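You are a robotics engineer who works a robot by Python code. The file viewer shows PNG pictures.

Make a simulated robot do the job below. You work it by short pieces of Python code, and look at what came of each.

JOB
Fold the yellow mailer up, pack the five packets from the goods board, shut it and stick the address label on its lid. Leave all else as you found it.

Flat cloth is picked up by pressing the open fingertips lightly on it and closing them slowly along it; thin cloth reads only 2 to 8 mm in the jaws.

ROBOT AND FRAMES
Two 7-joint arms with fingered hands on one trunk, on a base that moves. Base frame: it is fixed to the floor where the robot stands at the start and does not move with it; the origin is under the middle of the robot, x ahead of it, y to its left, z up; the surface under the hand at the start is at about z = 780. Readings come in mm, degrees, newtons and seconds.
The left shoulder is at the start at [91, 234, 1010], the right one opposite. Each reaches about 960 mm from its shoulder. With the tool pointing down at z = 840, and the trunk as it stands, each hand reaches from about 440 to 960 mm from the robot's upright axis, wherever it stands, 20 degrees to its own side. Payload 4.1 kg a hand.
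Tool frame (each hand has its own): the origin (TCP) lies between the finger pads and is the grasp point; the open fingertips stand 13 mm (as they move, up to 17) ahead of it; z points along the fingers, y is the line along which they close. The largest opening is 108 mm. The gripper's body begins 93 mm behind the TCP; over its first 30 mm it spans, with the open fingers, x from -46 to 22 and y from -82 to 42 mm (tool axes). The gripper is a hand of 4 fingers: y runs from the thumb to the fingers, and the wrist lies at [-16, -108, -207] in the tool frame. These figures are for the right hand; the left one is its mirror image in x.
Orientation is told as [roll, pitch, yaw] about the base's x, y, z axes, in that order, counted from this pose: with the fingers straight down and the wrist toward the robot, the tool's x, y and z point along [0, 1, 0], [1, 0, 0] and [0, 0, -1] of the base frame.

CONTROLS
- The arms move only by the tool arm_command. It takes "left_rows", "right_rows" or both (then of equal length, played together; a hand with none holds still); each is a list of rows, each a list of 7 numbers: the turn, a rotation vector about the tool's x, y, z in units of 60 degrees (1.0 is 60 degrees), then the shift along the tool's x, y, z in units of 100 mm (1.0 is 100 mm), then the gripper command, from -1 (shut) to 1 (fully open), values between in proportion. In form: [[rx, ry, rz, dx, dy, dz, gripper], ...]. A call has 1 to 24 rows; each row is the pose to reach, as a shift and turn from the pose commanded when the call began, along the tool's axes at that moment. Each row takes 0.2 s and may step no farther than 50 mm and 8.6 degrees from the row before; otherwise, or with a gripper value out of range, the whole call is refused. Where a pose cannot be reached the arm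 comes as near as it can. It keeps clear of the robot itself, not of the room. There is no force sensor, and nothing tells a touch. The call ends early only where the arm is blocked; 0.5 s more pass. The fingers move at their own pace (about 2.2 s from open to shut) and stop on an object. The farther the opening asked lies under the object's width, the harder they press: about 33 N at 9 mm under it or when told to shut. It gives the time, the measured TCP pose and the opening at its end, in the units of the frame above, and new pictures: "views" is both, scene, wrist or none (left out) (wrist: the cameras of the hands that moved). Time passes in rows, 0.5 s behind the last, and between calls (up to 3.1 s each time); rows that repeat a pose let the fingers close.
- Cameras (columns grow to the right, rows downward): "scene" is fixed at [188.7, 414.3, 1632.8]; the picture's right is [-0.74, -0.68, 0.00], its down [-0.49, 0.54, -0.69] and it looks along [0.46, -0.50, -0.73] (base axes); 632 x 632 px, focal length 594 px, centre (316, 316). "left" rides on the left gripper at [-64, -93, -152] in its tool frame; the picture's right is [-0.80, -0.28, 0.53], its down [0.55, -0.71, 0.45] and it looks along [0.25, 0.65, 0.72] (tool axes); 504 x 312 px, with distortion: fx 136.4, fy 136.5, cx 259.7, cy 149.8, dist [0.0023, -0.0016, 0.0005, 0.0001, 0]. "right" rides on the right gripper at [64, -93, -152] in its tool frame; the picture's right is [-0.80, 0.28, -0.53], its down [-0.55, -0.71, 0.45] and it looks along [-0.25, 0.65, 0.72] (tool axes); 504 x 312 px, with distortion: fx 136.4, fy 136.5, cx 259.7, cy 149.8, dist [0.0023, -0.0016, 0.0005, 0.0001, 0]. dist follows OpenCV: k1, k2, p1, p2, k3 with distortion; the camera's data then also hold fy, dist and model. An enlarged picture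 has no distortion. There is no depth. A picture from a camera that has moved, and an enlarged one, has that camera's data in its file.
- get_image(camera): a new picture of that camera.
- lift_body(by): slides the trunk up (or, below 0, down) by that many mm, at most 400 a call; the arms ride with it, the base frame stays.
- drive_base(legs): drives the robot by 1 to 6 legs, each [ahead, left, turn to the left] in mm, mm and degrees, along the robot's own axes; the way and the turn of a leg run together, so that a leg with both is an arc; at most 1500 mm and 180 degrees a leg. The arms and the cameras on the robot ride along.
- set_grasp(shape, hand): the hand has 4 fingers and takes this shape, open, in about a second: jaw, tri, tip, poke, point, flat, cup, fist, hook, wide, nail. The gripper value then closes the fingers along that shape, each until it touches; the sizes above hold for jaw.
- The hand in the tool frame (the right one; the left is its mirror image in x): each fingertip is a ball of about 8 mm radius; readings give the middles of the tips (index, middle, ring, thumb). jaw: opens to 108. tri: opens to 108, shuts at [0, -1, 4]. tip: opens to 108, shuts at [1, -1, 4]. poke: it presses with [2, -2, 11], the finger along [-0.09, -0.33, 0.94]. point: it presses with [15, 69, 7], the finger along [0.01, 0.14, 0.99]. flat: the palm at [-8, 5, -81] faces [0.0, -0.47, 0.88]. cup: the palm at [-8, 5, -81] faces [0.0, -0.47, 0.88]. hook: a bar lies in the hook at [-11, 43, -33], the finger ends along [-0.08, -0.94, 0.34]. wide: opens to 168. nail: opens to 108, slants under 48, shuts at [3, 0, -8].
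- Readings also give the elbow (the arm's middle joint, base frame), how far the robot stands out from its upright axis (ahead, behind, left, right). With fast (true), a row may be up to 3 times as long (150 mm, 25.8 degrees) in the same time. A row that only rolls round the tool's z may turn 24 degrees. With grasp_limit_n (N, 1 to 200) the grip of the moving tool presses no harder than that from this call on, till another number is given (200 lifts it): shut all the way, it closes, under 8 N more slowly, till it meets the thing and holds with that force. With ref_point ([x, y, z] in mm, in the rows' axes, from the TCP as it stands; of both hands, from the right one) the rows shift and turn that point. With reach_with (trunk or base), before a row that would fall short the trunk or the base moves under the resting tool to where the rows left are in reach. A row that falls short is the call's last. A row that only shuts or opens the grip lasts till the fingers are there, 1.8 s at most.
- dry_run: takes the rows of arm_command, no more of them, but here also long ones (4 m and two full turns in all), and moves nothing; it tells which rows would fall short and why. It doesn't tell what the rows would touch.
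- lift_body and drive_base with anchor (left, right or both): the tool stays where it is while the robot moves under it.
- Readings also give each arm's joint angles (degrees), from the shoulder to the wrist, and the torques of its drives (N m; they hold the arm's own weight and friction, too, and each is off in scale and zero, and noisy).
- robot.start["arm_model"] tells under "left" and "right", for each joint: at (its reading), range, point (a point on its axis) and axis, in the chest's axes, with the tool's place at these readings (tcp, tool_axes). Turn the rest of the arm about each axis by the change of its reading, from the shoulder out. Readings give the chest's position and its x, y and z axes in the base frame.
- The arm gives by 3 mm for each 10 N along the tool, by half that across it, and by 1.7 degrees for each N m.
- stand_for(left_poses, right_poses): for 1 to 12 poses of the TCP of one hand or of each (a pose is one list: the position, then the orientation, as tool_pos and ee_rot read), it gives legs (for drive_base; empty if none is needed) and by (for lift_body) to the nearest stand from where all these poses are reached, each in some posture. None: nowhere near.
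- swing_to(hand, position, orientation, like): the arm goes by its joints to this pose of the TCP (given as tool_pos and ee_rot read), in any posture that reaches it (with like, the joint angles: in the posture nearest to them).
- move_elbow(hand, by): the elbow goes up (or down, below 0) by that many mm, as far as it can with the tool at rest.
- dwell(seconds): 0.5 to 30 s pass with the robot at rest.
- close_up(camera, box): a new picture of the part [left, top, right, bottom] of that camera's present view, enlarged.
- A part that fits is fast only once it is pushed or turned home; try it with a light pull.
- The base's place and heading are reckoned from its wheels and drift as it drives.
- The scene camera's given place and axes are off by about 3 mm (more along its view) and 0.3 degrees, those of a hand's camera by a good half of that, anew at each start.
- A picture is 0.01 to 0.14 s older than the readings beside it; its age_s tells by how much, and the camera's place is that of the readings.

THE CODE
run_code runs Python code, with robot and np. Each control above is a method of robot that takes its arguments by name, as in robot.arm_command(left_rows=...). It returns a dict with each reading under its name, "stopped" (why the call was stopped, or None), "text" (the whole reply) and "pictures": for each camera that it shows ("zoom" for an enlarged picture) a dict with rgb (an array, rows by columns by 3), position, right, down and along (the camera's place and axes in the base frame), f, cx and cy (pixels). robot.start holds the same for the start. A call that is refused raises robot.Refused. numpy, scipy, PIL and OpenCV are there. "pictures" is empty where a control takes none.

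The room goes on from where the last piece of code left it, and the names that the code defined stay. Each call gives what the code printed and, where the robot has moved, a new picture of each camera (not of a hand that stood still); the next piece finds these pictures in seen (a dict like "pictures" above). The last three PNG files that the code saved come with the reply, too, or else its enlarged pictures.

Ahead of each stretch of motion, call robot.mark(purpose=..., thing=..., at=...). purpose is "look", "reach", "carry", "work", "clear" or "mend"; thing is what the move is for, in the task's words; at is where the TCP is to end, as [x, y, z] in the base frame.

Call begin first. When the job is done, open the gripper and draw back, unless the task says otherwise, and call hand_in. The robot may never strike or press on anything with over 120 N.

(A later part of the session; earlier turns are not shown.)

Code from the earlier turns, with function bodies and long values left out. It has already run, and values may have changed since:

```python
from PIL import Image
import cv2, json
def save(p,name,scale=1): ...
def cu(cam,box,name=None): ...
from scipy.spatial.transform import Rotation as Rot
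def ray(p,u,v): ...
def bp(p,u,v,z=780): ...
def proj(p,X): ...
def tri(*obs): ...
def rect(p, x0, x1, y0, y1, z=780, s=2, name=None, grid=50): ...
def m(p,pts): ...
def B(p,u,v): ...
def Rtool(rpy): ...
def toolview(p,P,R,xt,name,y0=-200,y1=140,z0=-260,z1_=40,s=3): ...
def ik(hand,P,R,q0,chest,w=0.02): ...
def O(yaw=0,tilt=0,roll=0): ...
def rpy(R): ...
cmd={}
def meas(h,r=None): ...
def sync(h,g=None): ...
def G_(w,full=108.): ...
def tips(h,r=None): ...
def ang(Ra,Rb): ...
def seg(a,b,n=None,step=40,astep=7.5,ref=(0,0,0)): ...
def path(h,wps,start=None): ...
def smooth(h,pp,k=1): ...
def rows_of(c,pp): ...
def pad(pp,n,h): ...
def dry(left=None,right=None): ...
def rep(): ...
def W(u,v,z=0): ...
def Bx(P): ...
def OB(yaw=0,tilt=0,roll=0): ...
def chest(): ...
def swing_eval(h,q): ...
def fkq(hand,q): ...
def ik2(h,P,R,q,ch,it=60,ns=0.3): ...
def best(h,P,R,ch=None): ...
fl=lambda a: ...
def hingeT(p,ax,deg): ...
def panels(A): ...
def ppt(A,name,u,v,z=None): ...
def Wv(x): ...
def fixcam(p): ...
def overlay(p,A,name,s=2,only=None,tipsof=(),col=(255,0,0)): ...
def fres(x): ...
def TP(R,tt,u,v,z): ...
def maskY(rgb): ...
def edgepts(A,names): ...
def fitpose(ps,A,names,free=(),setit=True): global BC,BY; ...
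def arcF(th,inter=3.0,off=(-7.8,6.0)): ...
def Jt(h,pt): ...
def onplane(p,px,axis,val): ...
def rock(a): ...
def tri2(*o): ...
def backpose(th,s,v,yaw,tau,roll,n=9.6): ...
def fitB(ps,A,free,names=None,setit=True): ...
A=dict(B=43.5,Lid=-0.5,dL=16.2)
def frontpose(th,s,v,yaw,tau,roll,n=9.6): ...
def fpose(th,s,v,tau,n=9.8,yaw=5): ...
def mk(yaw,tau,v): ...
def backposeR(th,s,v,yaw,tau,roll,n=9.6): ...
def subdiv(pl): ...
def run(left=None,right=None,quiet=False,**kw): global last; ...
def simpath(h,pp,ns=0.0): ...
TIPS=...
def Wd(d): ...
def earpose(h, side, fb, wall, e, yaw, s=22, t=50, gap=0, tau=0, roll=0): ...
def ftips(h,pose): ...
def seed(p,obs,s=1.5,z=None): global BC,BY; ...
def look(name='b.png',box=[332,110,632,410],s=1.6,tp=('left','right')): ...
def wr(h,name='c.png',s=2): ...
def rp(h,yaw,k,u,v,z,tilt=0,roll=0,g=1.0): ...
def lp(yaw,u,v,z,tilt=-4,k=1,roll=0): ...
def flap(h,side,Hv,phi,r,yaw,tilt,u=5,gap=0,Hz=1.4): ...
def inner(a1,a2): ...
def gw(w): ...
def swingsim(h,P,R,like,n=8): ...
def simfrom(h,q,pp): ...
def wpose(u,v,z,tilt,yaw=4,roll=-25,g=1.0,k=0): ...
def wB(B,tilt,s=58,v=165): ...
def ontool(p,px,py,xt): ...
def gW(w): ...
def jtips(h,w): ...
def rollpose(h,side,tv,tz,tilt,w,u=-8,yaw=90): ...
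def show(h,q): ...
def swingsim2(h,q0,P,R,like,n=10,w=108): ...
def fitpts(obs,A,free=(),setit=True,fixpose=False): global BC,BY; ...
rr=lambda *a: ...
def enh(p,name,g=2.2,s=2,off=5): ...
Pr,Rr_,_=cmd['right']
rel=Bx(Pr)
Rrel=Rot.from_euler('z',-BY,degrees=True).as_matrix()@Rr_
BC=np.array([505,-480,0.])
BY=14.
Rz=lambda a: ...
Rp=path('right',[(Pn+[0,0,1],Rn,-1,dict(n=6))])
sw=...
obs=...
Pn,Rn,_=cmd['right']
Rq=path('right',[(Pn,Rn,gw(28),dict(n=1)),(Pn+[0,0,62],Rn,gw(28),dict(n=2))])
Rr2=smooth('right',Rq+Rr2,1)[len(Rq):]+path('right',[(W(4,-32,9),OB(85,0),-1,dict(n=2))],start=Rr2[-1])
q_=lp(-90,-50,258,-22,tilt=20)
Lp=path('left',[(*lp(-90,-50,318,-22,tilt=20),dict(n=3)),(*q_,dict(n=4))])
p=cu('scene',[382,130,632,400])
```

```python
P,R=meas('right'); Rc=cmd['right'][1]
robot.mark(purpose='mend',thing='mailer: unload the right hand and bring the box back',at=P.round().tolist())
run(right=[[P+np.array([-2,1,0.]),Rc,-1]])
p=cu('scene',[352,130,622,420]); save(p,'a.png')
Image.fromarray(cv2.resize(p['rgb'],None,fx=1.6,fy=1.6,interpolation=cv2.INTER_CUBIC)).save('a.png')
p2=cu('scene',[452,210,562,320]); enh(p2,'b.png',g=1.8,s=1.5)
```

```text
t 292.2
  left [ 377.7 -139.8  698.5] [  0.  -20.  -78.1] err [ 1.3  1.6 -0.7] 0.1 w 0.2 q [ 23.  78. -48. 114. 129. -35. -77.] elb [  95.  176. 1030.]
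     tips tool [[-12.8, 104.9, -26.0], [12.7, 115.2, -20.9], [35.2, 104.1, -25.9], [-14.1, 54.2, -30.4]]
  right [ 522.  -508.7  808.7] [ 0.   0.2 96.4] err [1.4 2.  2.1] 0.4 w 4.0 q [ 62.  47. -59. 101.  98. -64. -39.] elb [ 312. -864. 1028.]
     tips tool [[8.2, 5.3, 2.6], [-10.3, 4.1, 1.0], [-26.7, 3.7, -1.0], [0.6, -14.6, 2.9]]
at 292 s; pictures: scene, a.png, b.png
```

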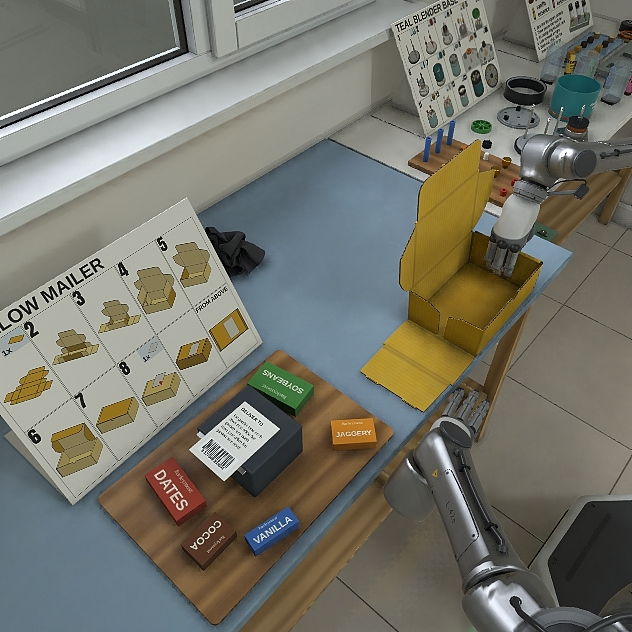

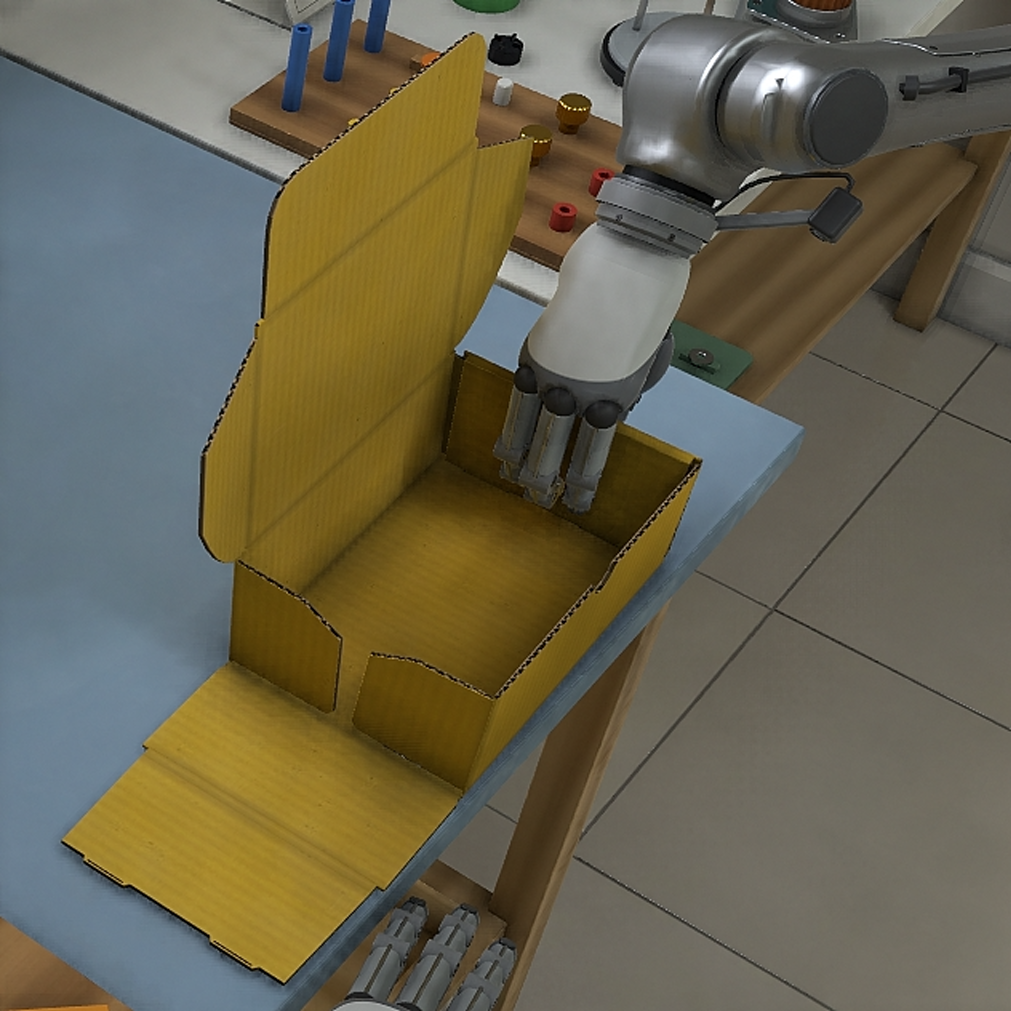

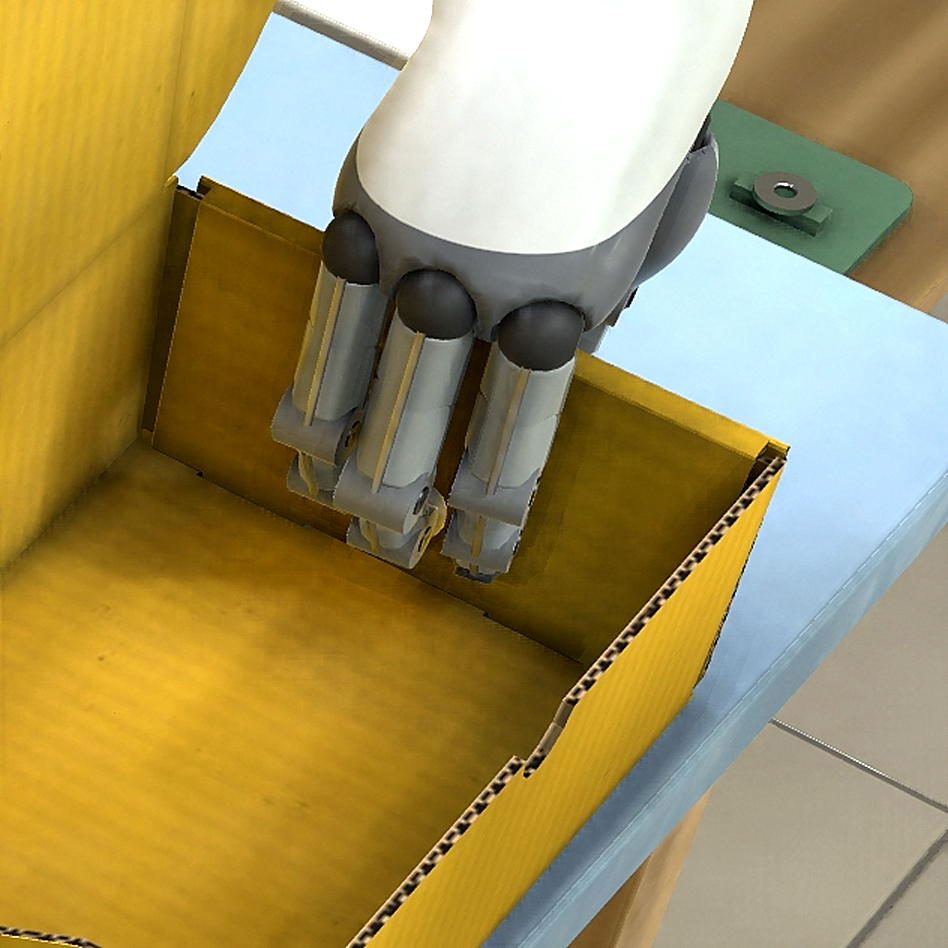

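```python
BC=np.array([520,-400,0.]); BY=1.
obs=[(p,'iL',(68.3,278),(63,840),1.6),(p,'iL',(-68.3,278),(287,980),1.6),(p,'oL',(75,196),(144,746),1.6),(p,'oL',(-75,196),(385,889),1.6),(p,'F',(-152,115),(495,697),1.6),(p,'F',(-152,-115),(698,460),1.6),(p,'B',(152,115),(235,561),1.6),(p,'eFL',(-133.7,184),(371,654),1.6),(p,'eBL',(133.7,184),(340,638),1.6),(p,'Lid',(296,107.4),(257,323),1.6),(p,'dR',(265.3,-175.2),(531,139),1.6)]
fitpts(obs,A,['F','B','eFL','eBL'])
Pr,Rr_,_=cmd['right']; rel=Bx(Pr); Rrel=Rz(-BY)@Rr_; print(rel.round(1),rpy(Rrel))
BC=np.array([503,-478,0.]); BY=15.
Pn=W(*rel); Rn=Rz(BY)@Rrel
Rp=path('right',[(Pn+[0,0,1],Rn,-1,dict(n=6))])
robot.mark(purpose='mend',thing='mailer: back to the overhang',at=Pn.round().tolist())
run(right=Rp)
p=cu('scene',[382,130,632,420]); overlay(p,A,'b.png',s=1.6,tipsof=['left'])
```

```text
pose [ 530.7 -400.6    2.9] {'F': 90.4, 'B': 86.0, 'eFL': 91.1, 'eBL': 86.1}
[[-0.1, 0.6], [-0.9, 1.7], [0.4, -1.6], [-0.1, -0.9], [-0.3, -0.6], [0.1, 1.4], [0.8, -2.2], [0.0, 0.0], [0.8, 1.0], [-0.0, 1.9], [-0.8, -1.4]]
[ -15.6 -109.4   26.8] [ 0.   0.  93.9]
t 293.9
  left [ 376.7 -141.7  698.6] [  0.1 -20.  -78.1] err [ 0.3 -0.3 -0.6] 0.2 w 0.2 q [ 23.  78. -48. 114. 129. -35. -77.] elb [  95.  176. 1030.]
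     tips tool [[-12.8, 104.9, -26.0], [12.7, 115.2, -20.9], [35.2, 104.1, -25.9], [-14.1, 54.2, -30.4]]
  right [ 516.  -588.6  808.3] [ -0.1  -0.1 108.9] err [-0.3 -0.9  0.7] 0.1 w 3.5 q [ 60.  52. -55.  96. 108. -74. -60.] elb [ 291. -896. 1034.]
     tips tool [[7.6, 5.2, 3.1], [-9.4, 5.1, 2.4], [-27.4, 2.6, -1.2], [0.3, -14.6, 2.8]]
at 294 s; pictures: scene, right, b.png
```

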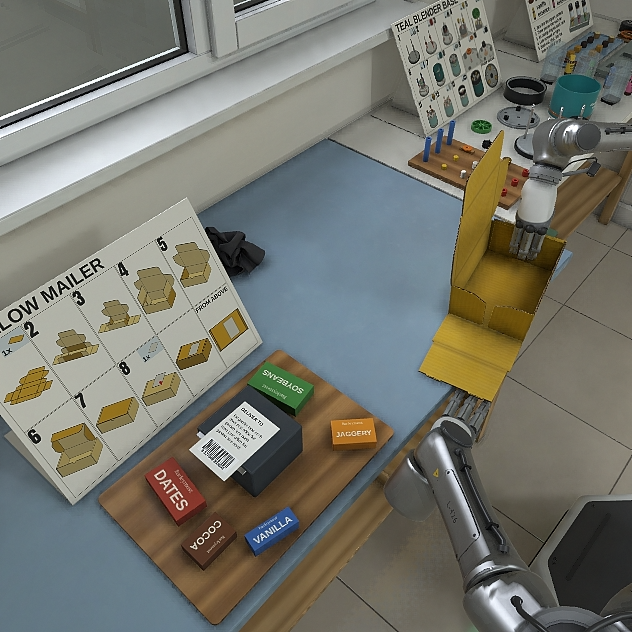

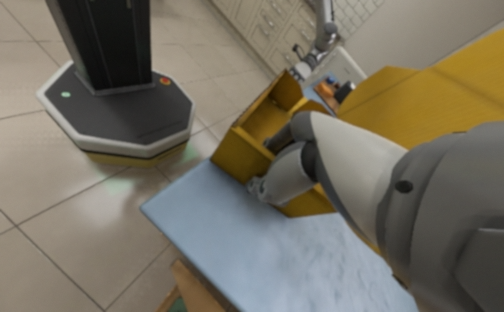

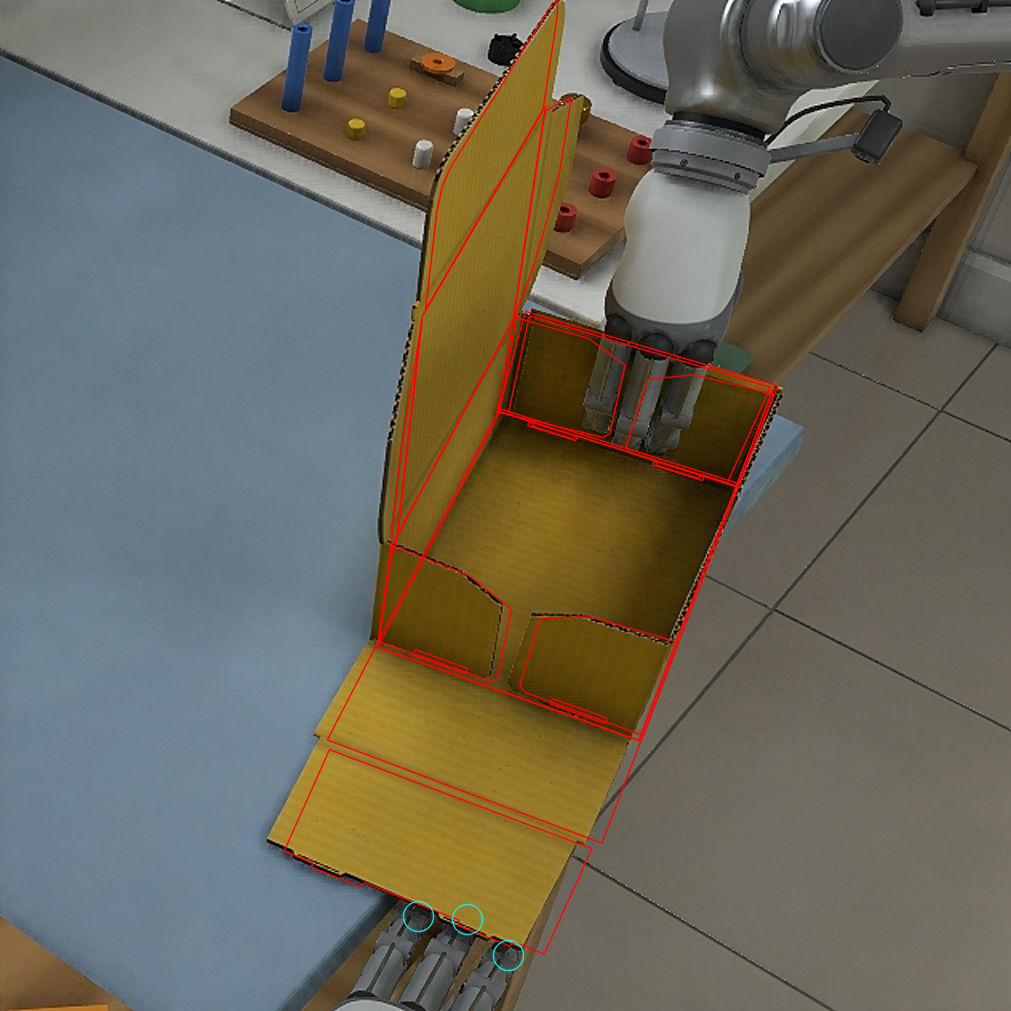

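```python
obs=[(p,'iL',(68.3,278),(268,840),1.6),(p,'iL',(-68.3,278),(526,944),1.6),(p,'oL',(75,196),(314,735),1.6),(p,'oL',(-75,196),(585,843),1.6),(p,'F',(-152,115),(670,641),1.6),(p,'F',(-152,-115),(779,389),1.6),(p,'B',(152,115),(385,543),1.6),(p,'eFL',(-133.7,184),(531,614),1.6),(p,'eBL',(133.7,184),(501,606),1.6),(p,'Lid',(296,107.4),(413,308),1.6),(p,'dR',(265.3,-175.2),(581,97),1.6)]
fitpts(obs,A,['F','B','eFL','eBL'])
Pn,Rn,_=cmd['right']; Pn=Pn+Wd(np.array([0,-3,0]))
Rq=path('right',[(Pn,Rn,gw(44),dict(n=1)),(Pn,Rn,gw(44),dict(n=1)),(Pn+[0,0,92],Rn,gw(44),dict(n=3)),(W(0,-70,125),OB(88,0),gw(44),dict(n=2))])
robot.mark(purpose='reach',thing='mailer floor: hold it down',at=W(4,-32,9).round().tolist())
run(right=Rq)
p=cu('scene',[382,130,632,420]); overlay(p,A,'b.png',s=1.6,tipsof=['left','right'])
```

```text
pose [ 504.3 -478.5   13.2] {'F': 90.4, 'B': 86.3, 'eFL': 92.0, 'eBL': 85.9}
[[-0.1, 0.5], [-1.5, 2.6], [1.0, -1.4], [0.6, -1.0], [-0.7, -0.1], [0.0, 1.6], [-0.6, -2.9], [0.4, 0.2], [0.5, 0.3], [0.9, 0.9], [-0.9, -1.0]]
t 296.0
  left [ 376.8 -141.7  698.4] [  0.1 -20.  -78.1] err [ 0.4 -0.3 -0.8] 0.2 w 0.2 q [ 23.  78. -48. 114. 129. -35. -77.] elb [  96.  176. 1032.]
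     tips tool [[-12.8, 104.9, -26.0], [12.7, 115.2, -20.9], [35.2, 104.1, -25.9], [-14.1, 54.2, -30.4]]
  right [ 521.  -546.1  905.6] [  0.2  -0.2 101.3] err [0.7 0.5 0.8] 0.3 w 42.4 q [ 69.  53. -54. 102. 111. -73. -44.] elb [ 309. -887. 1082.]
     tips tool [[8.0, 30.0, 4.0], [-9.6, 29.8, 4.3], [-28.7, 30.7, -0.1], [-2.6, -29.6, 2.9]]
at 296 s; pictures: scene, right, b.png
```

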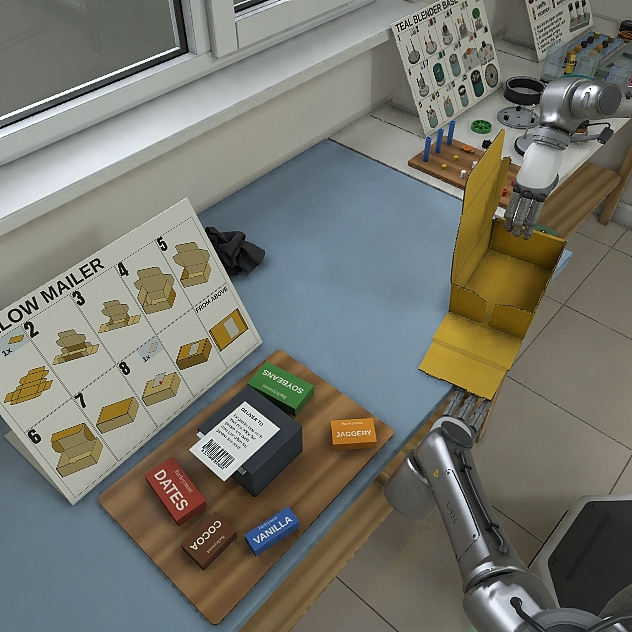

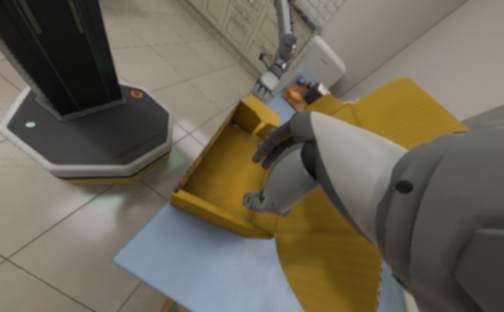

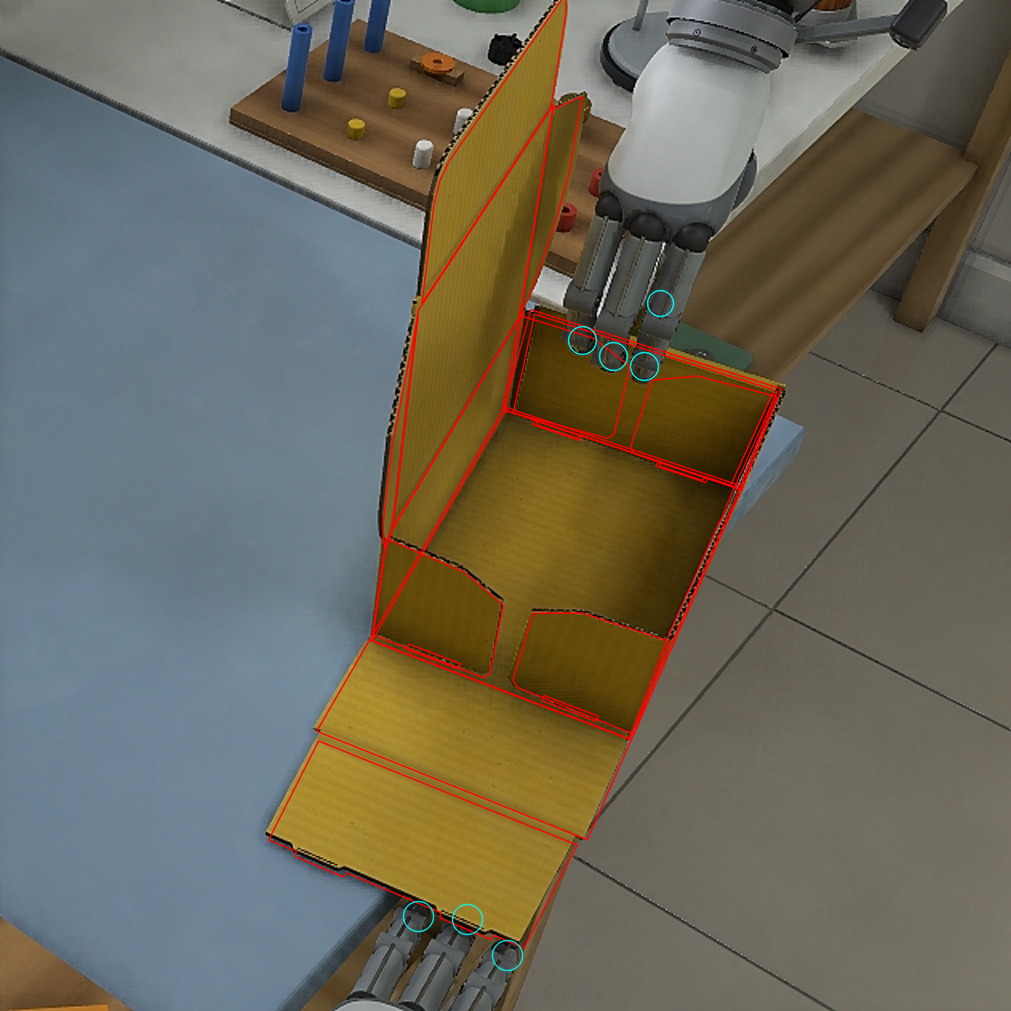

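```python
BC=BC+Wd(np.array([0,-1.5,0]))
Rq=path('right',[(W(4,-36,95),OB(86,0),gw(10),dict(n=2)),(W(4,-32,26),OB(85,0),-1,dict(n=3)),(W(4,-32,9),OB(85,0),-1,dict(n=2))])
q_=lp(-90,-50,256,-22,tilt=20); print((q_[0]+TIPS['left']@q_[1].T).round(0).tolist())
run(right=Rq,left=path('left',[(*q_,dict(n=3))])); print(Bx(tips('right')).round(1))
sw=[flap('left',1,117.3,ph,r,yw,ti,u=u) for ph,r,yw,ti,u in ((0,139,-90,20,-50),(14,140,-90,20,-48),(28,142,-90,20,-42),(43,144,-90,20,-32),(58,146,-90,20,-20),(73,148,-90,20,-10))]
robot.mark(purpose='work',thing='left side wall: fold it up',at=sw[-1][0].round().tolist())
run(left=path('left',[tuple(q) for q in sw])); print(Bx(tips('left')).round(0))
A['oL']=70
p=cu('scene',[382,130,632,420]); overlay(p,A,'b.png',s=1.6,tipsof=['left','right'])
pr=cu('right',[200,40,360,190]); overlay(pr,A,'c.png',s=2,tipsof=['left'],only=['F','B','eFL','eBL','oL','iL','dL'])
```

```text
[[371.0, -236.0, 760.0], [397.0, -242.0, 758.0], [419.0, -227.0, 760.0], [359.0, -189.0, 746.0]]
t 298.6
  left [ 364.3 -147.7  698.9] [ -0.  -20.1 -76.8] err [ 1.  -0.9 -0.3] 0.1 w 0.2 q [ 22.  79. -49. 117. 128. -32. -75.] elb [  86.  178. 1036.]
     tips tool [[-12.8, 104.9, -26.0], [12.7, 115.2, -20.9], [35.2, 104.1, -25.9], [-14.1, 54.2, -30.4]]
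  right [ 517.6 -511.5  796.7] [-0.3  0.  98.2] err [ 1.7 -1.3  7.9] 0.3 w 0.0 q [ 61.  47. -60. 100.  99. -63. -42.] elb [ 310. -864. 1021.]
     tips tool [[9.1, 2.4, 3.6], [-9.6, -3.1, 0.9], [-28.2, 3.5, 0.0], [1.9, -3.1, 1.4]]
[[ -3.4 -30.5  13.3]
 [ 14.7 -37.6  16.1]
 [ 33.8 -32.7  17. ]
 [  3.2 -36.6  15.5]]
t 300.4
  left [ 421.7 -220.   862.7] [ -0.1 -19.9 -76.7] err [-0.3  1.6  1.3] 0.1 w 0.2 q [ 44.  83. -52. 128. 118. -32. -42.] elb [ 145.  170. 1107.]
     tips tool [[-12.8, 104.9, -26.0], [11.9, 115.3, -21.3], [35.2, 104.1, -25.9], [-14.1, 54.2, -30.4]]
  right [ 518. -510.  796.] [-0.2 -0.1 98.3] err [2.1 0.2 7.2] 0.2 w 0.0 q [ 61.  46. -60. 100.  99. -63. -42.] elb [ 310. -865. 1026.]
     tips tool [[8.8, 3.9, 4.2], [-9.9, -5.4, -1.5], [-28.2, 3.5, 0.0], [2.4, -0.8, 1.1]]
[[-34. 182. 143.]
 [ -9. 171. 142.]
 [ 14. 183. 143.]
 [-35. 231. 130.]]
at 301 s; pictures: scene, right, left, b.png, c.png
```

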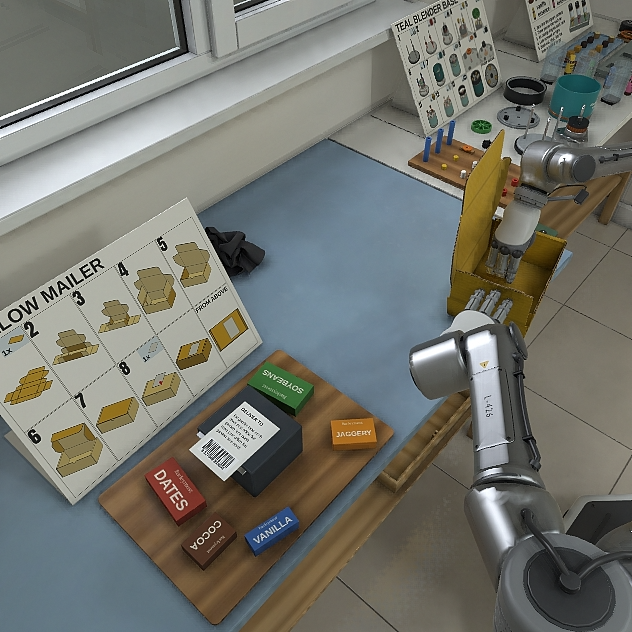

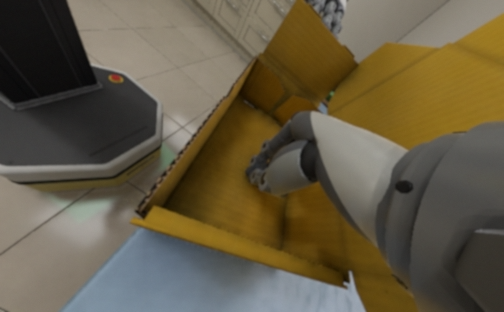

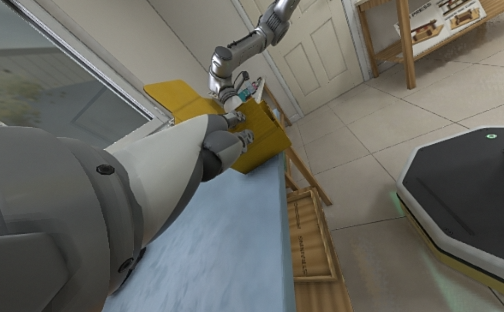

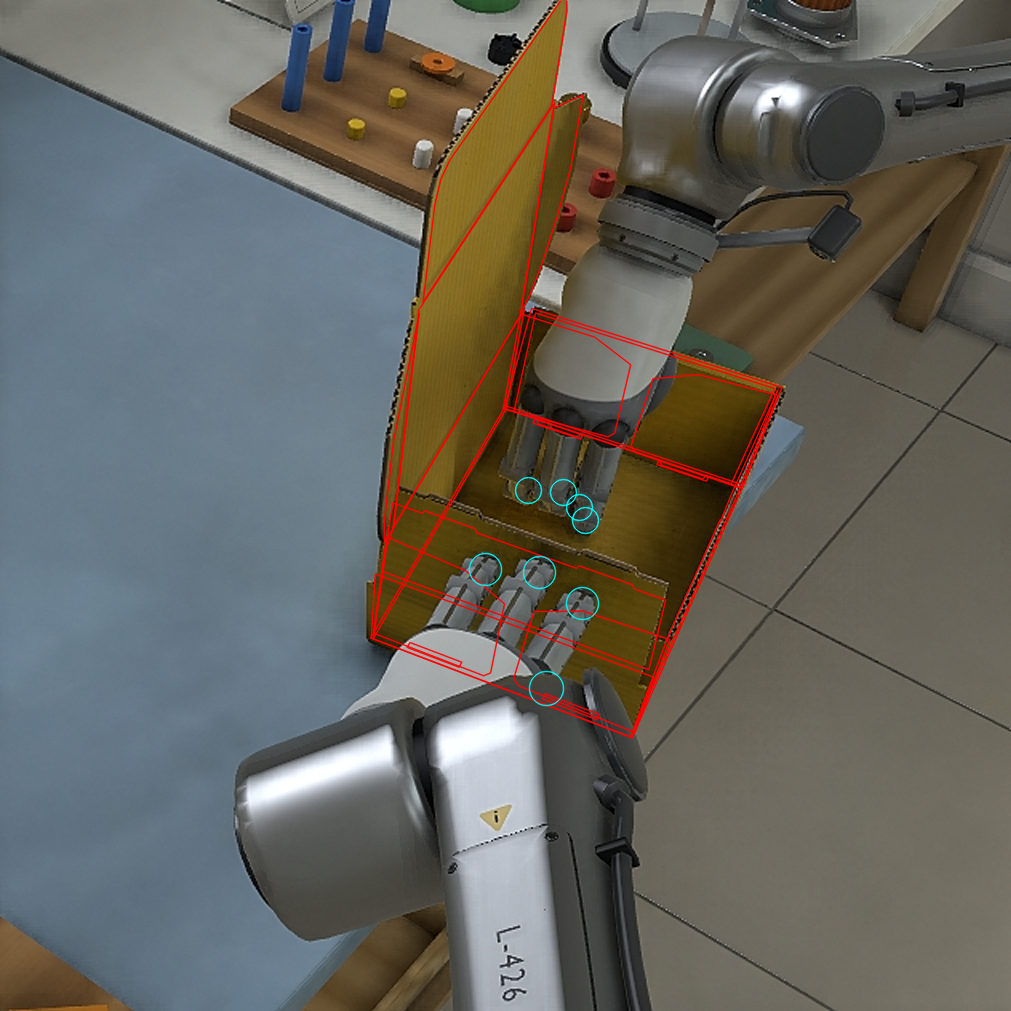

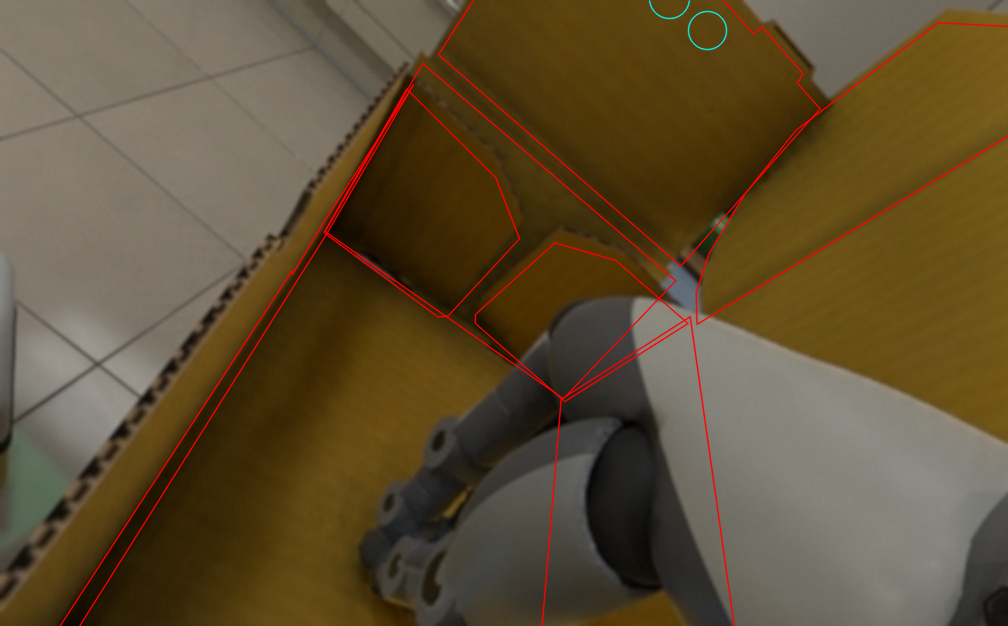

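```python
sw=[flap('left',1,117.3,88,148,-90,18,u=-5)]+[flap('left',1,115.5,90+ph,67,-90,ti,u=-5,Hz=81) for ph,ti in ((18,15),(36,12),(52,8))]
for q_ in sw: print(ftips('left',q_).round(0).tolist())
run(left=path('left',[tuple(q) for q in sw])); print(Bx(tips('left')).round(0))
A['oL']=90;A['iL']=50
p=cu('scene',[422,180,602,380]); overlay(p,A,'b.png',s=1.6,tipsof=['left','right'])
pr=cu('right',[200,20,360,170]); overlay(pr,A,'c.png',s=2,tipsof=['left'],only=['F','B','eFL','eBL','oL','iL','dL'])
```

```text
[[-29.0, 144.0, 151.0], [-5.0, 132.0, 149.0], [19.0, 142.0, 151.0], [-30.0, 193.0, 139.0]]
[[-29.0, 116.0, 151.0], [-5.0, 104.0, 148.0], [19.0, 114.0, 151.0], [-30.0, 165.0, 141.0]]
[[-29.0, 95.0, 144.0], [-5.0, 84.0, 141.0], [19.0, 93.0, 144.0], [-30.0, 146.0, 138.0]]
[[-29.0, 80.0, 134.0], [-5.0, 69.0, 130.0], [19.0, 78.0, 134.0], [-30.0, 130.0, 131.0]]
t 301.8
  left [ 448.1 -309.5  872.4] [  0.3  -8.1 -76.4] err [ 0.4 -0.3 -0.9] 0.5 w 0.2 q [ 61.  69. -65. 129.  86. -40.  -5.] elb [ 242.  115. 1099.]
     tips tool [[-12.8, 104.9, -26.0], [10.9, 116.3, -22.7], [35.2, 104.1, -25.9], [-14.1, 54.2, -30.4]]
  right [ 516.6 -510.5  796. ] [-0.2 -0.2 98.3] err [ 0.7 -0.3  7.2] 0.3 w 0.0 q [ 61.  46. -60. 100.  99. -63. -42.] elb [ 309. -864. 1024.]
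     tips tool [[8.8, 4.9, 4.8], [-9.9, -5.8, -1.1], [-28.2, 3.5, 0.0], [3.8, -0.9, 1.2]]
[[-28.  79. 133.]
 [ -5.  67. 132.]
 [ 20.  80. 133.]
 [-30. 129. 130.]]
at 302 s; pictures: scene, left, b.png, c.png
```

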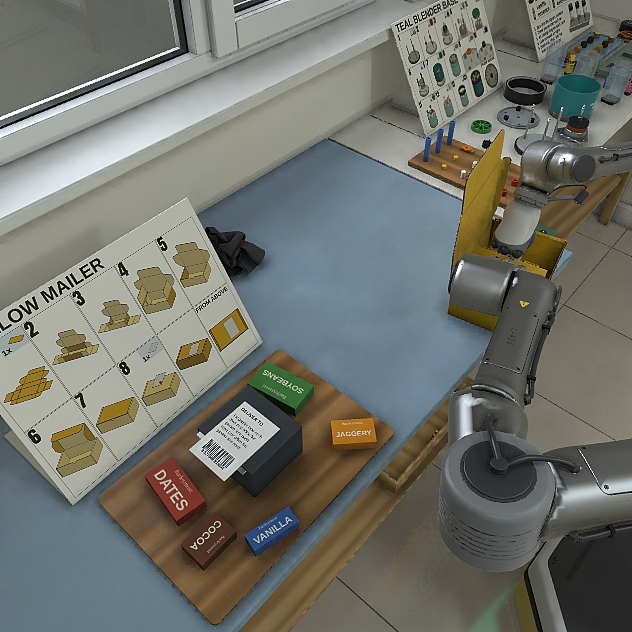

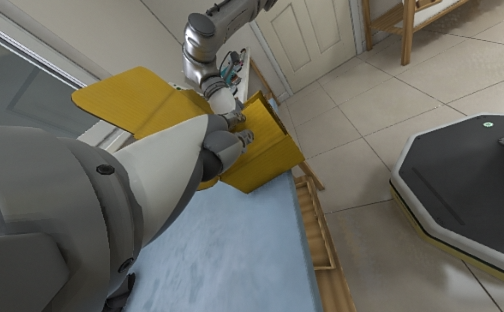

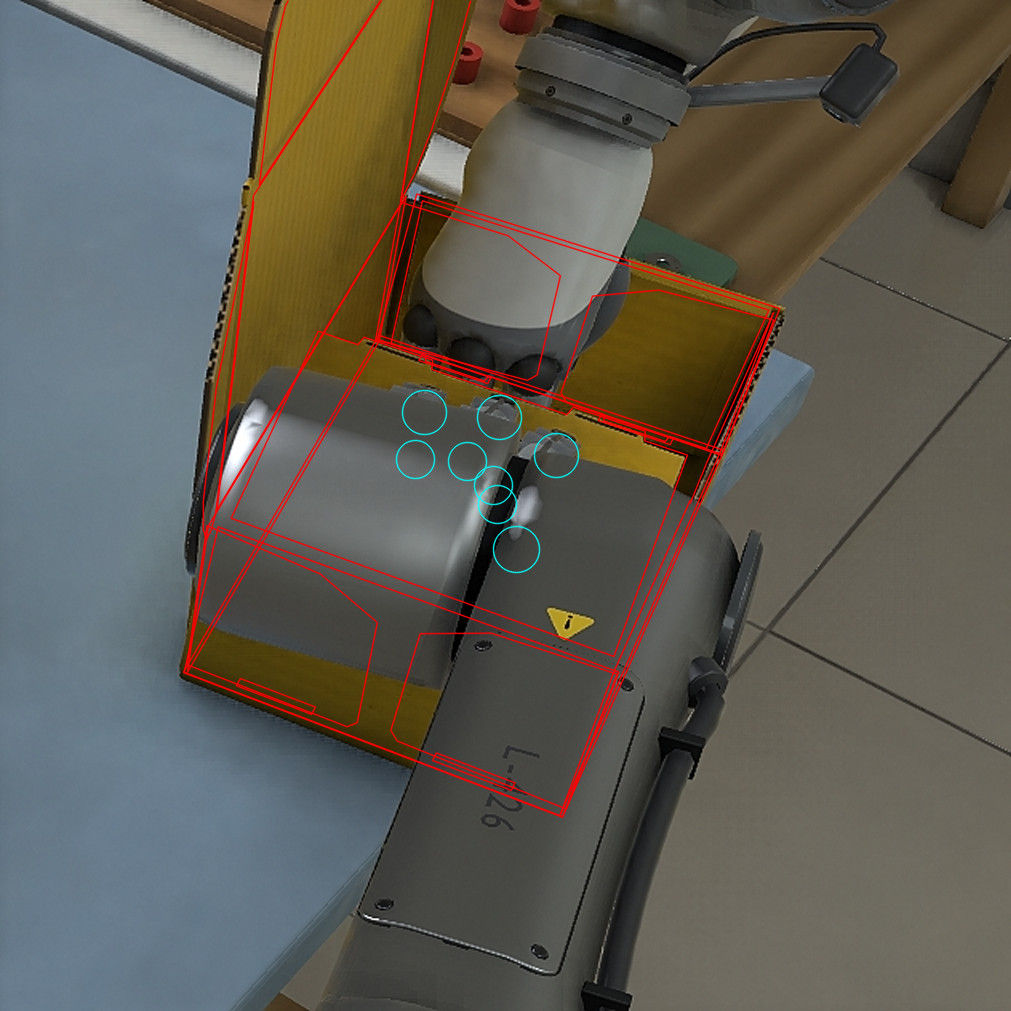

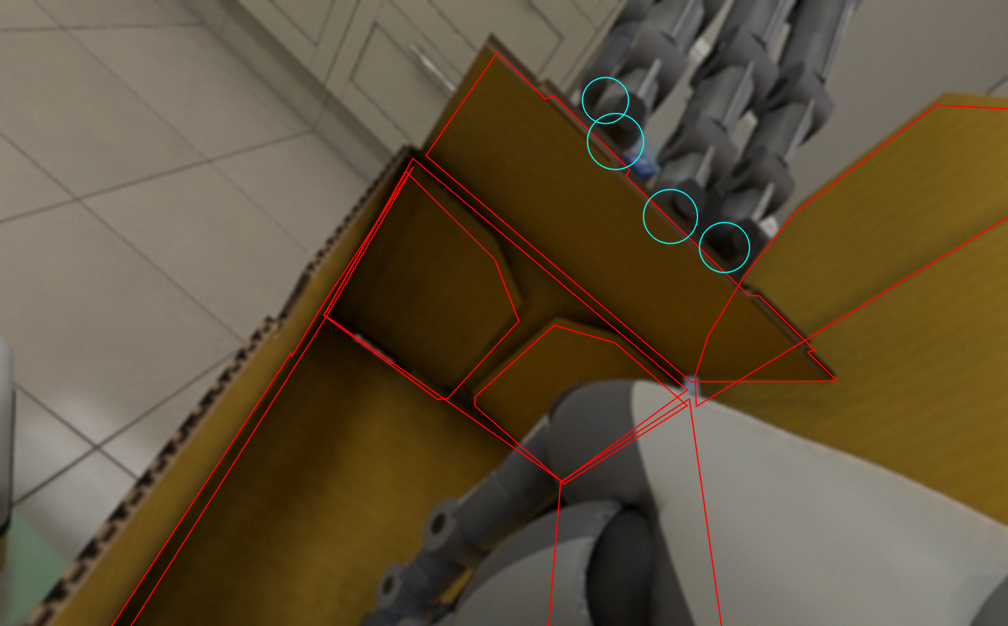

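```python
sw=[flap('left',1,115.5,90+ph,r,-90,ti,u=-5,Hz=82) for ph,r,ti in ((70,66,2),(88,65,-8),(106,64,-20))]
for q_ in sw: print(ftips('left',q_).round(0).tolist())
run(left=path('left',[tuple(q) for q in sw])); print(Bx(tips('left')).round(0))
A['iL']=104
pr=cu('right',[200,20,360,170]); overlay(pr,A,'c.png',s=2,tipsof=['left'],only=['F','B','eFL','eBL','oL','iL','dL'])
rl=lambda *a:rollpose('left',1,*a,u=-4)
S=[rl(*x) for x in ((215,85,45,80),(185,54,45,80),(150,54,47,76),(128,58,48,72),(127.5,58,24,56),(127.5,55,6,48),(127.5,35,-2,36))]
for q_ in S: print(q_[0].round(0),show('left',q_))
back=[tuple(lp(-90,-5,75,135,tilt=0)),tuple(lp(-90,-5,125,168,tilt=20)),tuple(lp(-90,-5,170,172,tilt=38))]
Lp=smooth('left',path('left',back),1); print(simpath('left',Lp+path('left',[tuple(q) for q in S],start=Lp[-1]))[::2])
```

```text
[[-29.0, 68.0, 119.0], [-5.0, 57.0, 114.0], [19.0, 66.0, 119.0], [-30.0, 118.0, 121.0]]
[[-29.0, 61.0, 101.0], [-5.0, 51.0, 94.0], [19.0, 59.0, 100.0], [-30.0, 110.0, 112.0]]
[[-29.0, 59.0, 83.0], [-5.0, 51.0, 74.0], [19.0, 58.0, 82.0], [-30.0, 105.0, 104.0]]
t 304.5
  left [ 452.2 -322.2  871.7] [ -0.1  19.6 -76.8] err [ 1.5 -0.2 -1.5] 0.4 w 0.2 q [ 77.  55. -74. 123.  86. -68.   7.] elb [ 322.   28. 1130.]
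     tips tool [[-12.8, 104.9, -26.0], [10.9, 114.6, -20.5], [35.2, 104.1, -25.9], [-14.1, 54.2, -30.4]]
  right [ 517.7 -510.1  797.2] [-0.1 -0.4 98.4] err [1.8 0.1 8.4] 0.4 w 0.0 q [ 61.  46. -60. 100.  99. -63. -42.] elb [ 309. -864. 1024.]
     tips tool [[11.5, 4.0, 4.7], [-9.7, -5.0, -1.2], [-28.2, 3.5, 0.0], [3.2, 2.8, 0.4]]
[[-28.  58.  81.]
 [ -4.  51.  73.]
 [ 20.  59.  81.]
 [-29. 104. 102.]]
[ 454. -304.  900.] [[-18.0, 147.0, 151.0], [1.0, 146.0, 151.0], [19.0, 149.0, 154.0], [-4.0, 215.0, 85.0]]
[ 461. -333.  869.] [[-18.0, 117.0, 120.0], [1.0, 116.0, 120.0], [19.0, 119.0, 123.0], [-4.0, 185.0, 54.0]]
[ 469. -365.  869.] [[-18.0, 87.0, 120.0], [1.0, 87.0, 120.0], [19.0, 89.0, 123.0], [-4.0, 150.0, 54.0]]
[ 474. -384.  872.] [[-17.0, 69.0, 122.0], [2.0, 68.0, 122.0], [20.0, 71.0, 125.0], [-4.0, 128.0, 58.0]]
[ 476. -388.  855.] [[-16.0, 62.0, 86.0], [3.0, 62.0, 86.0], [21.0, 63.0, 89.0], [-4.0, 128.0, 58.0]]
[ 476. -388.  841.] [[-16.0, 65.0, 60.0], [3.0, 64.0, 60.0], [21.0, 65.0, 64.0], [-4.0, 128.0, 55.0]]
[ 476. -382.  816.] [[-15.0, 76.0, 32.0], [4.0, 76.0, 32.0], [22.0, 76.0, 36.0], [-4.0, 128.0, 35.0]]
[[  74.   59.  -71.  125.   86.  -63.    5.    0.  304.   56. 1125.]
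 [  67.   68.  -65.  129.   89.  -50.   -3.    0.  257.  104. 1117.]
 [  57.   75.  -60.  130.   98.  -37.  -17.    0.  204.  141. 1108.]
 [  45.   78.  -51.  127.  119.  -29.  -42.    0.  164.  161. 1086.]
 [  29.   74.  -36.  120.  138.  -33.  -66.    0.  128.  166. 1028.]
 [  34.   68.  -38.  121.  137.  -28.  -63.    0.  166.  144. 1007.]
 [  36.   63.  -43.  119.  132.  -25.  -63.    0.  185.  126.  987.]
 [  40.   58.  -48.  117.  129.  -19.  -61.    0.  217.   99.  973.]
 [  63.   64.  -75.  121.  121.   -8.  -44.    0.  266.   93. 1081.]
 [  92.   60. -106.  121.  122.    2.  -35.    0.  312.   35. 1201.]
 [ 108.   50. -122.  119.  131.    3.  -32.    0.  333.  -43. 1276.]
 [ 115.   41. -130.  116.  135.    1.  -30.    0.  341. -108. 1307.]]
at 305 s; pictures: scene, left, c.png
```

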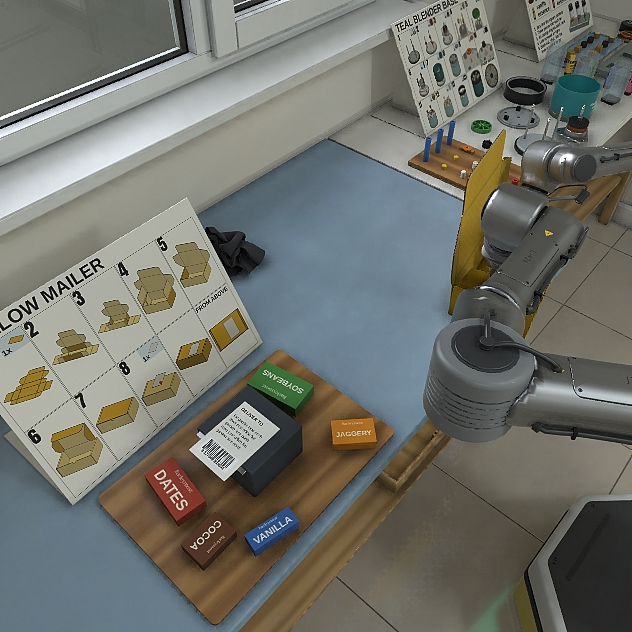

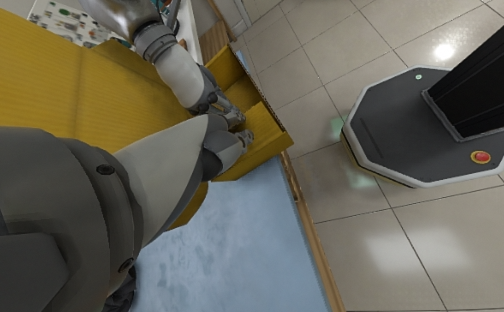

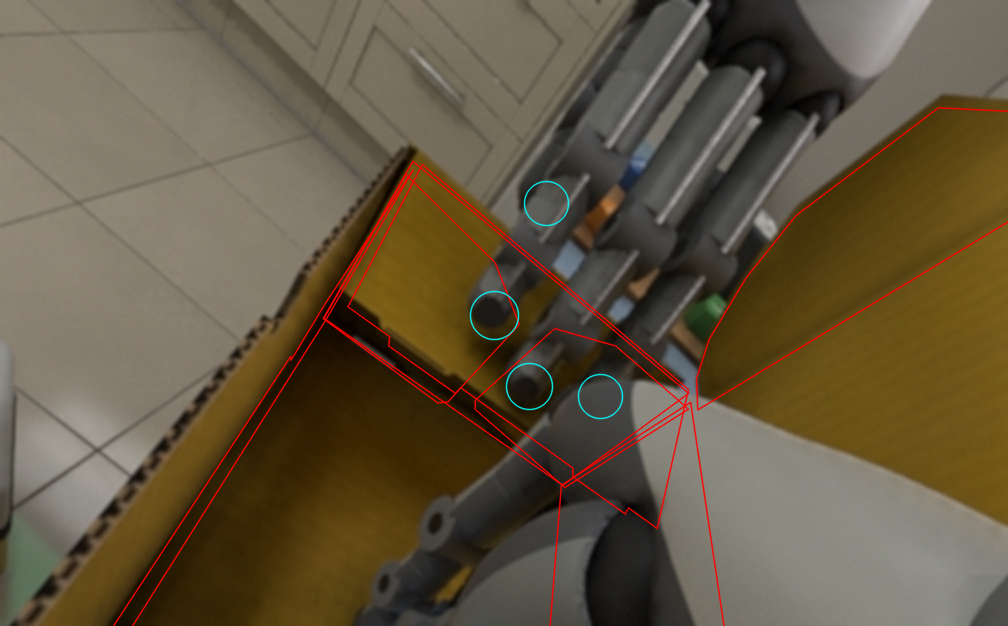

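```python
back=[tuple(lp(-90,-5,72,132,tilt=-2)),tuple(lp(-90,-5,125,166,tilt=17)),tuple(lp(-90,-5,190,176,tilt=38))]
Lp=smooth('left',path('left',back),1); dry(left=Lp)
robot.mark(purpose='reach',thing='left side wall: roll it over',at=S[3][0].round().tolist())
run(left=Lp,quiet=True)
last=robot.set_grasp(shape='jaw',hand='left'); cmd['left'][2]=1.0; rep()
A.update(oL=46,iL=48); print(Bx(tips('left')).round(0))
pr=cu('right',[200,0,380,150]); overlay(pr,A,'c.png',s=2,tipsof=['left'],only=['F','B','eFL','eBL','oL','iL','dL'])
p=cu('scene',[402,200,602,400]); overlay(p,A,'b.png',s=1.6,tipsof=['left'])
S=[rl(*x) for x in ((240,56,45,80),(185,54,45,78),(150,54,47,76),(128,58,48,72),(127.5,58,24,56),(127.5,55,6,48),(127.5,35,-2,36),(127.5,22,0,20))]
dry(left=path('left',[tuple(q) for q in S]))
```

```text
every row is in reach
left fingertips at the last pose, as now bent (base frame): [[429.0, -291.0, 953.0], [455.0, -297.0, 956.0], [476.0, -281.0, 954.0], [419.0, -251.0, 925.0]]
t 310.2
  left [ 424.9 -226.   868.7] [ -0.1 -37.9 -76.6] err [-2.6 -2.8 -0.3] 0.2 w 105.9 q [ 27.  77. -34. 120. 143. -34. -70.] elb [ 116.  173. 1041.]
     tips tool [[-8.9, 61.1, 4.0], [8.9, 65.5, 4.1], [28.5, 67.8, -1.8], [7.6, -58.4, 3.5]]
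  right [ 514.5 -509.2  795.7] [ 0.  -0.3 98.4] err [-1.4  1.   6.9] 0.3 w 0.0 q [ 61.  46. -60. 100.  99. -64. -42.] elb [ 309. -865. 1023.]
     tips tool [[12.0, 5.9, 5.0], [-10.5, -5.6, -1.1], [-28.2, 3.5, 0.0], [4.4, 8.1, -2.1]]
[[-28. 215. 123.]
 [-10. 211. 126.]
 [  9. 213. 132.]
 [-12. 309.  50.]]
every row is in reach
left fingertips at the last pose, as now bent (base frame): [[481.0, -435.0, 800.0], [499.0, -433.0, 800.0], [517.0, -429.0, 804.0], [468.0, -314.0, 802.0]]
at 312 s; pictures: scene, left, c.png, b.png
```

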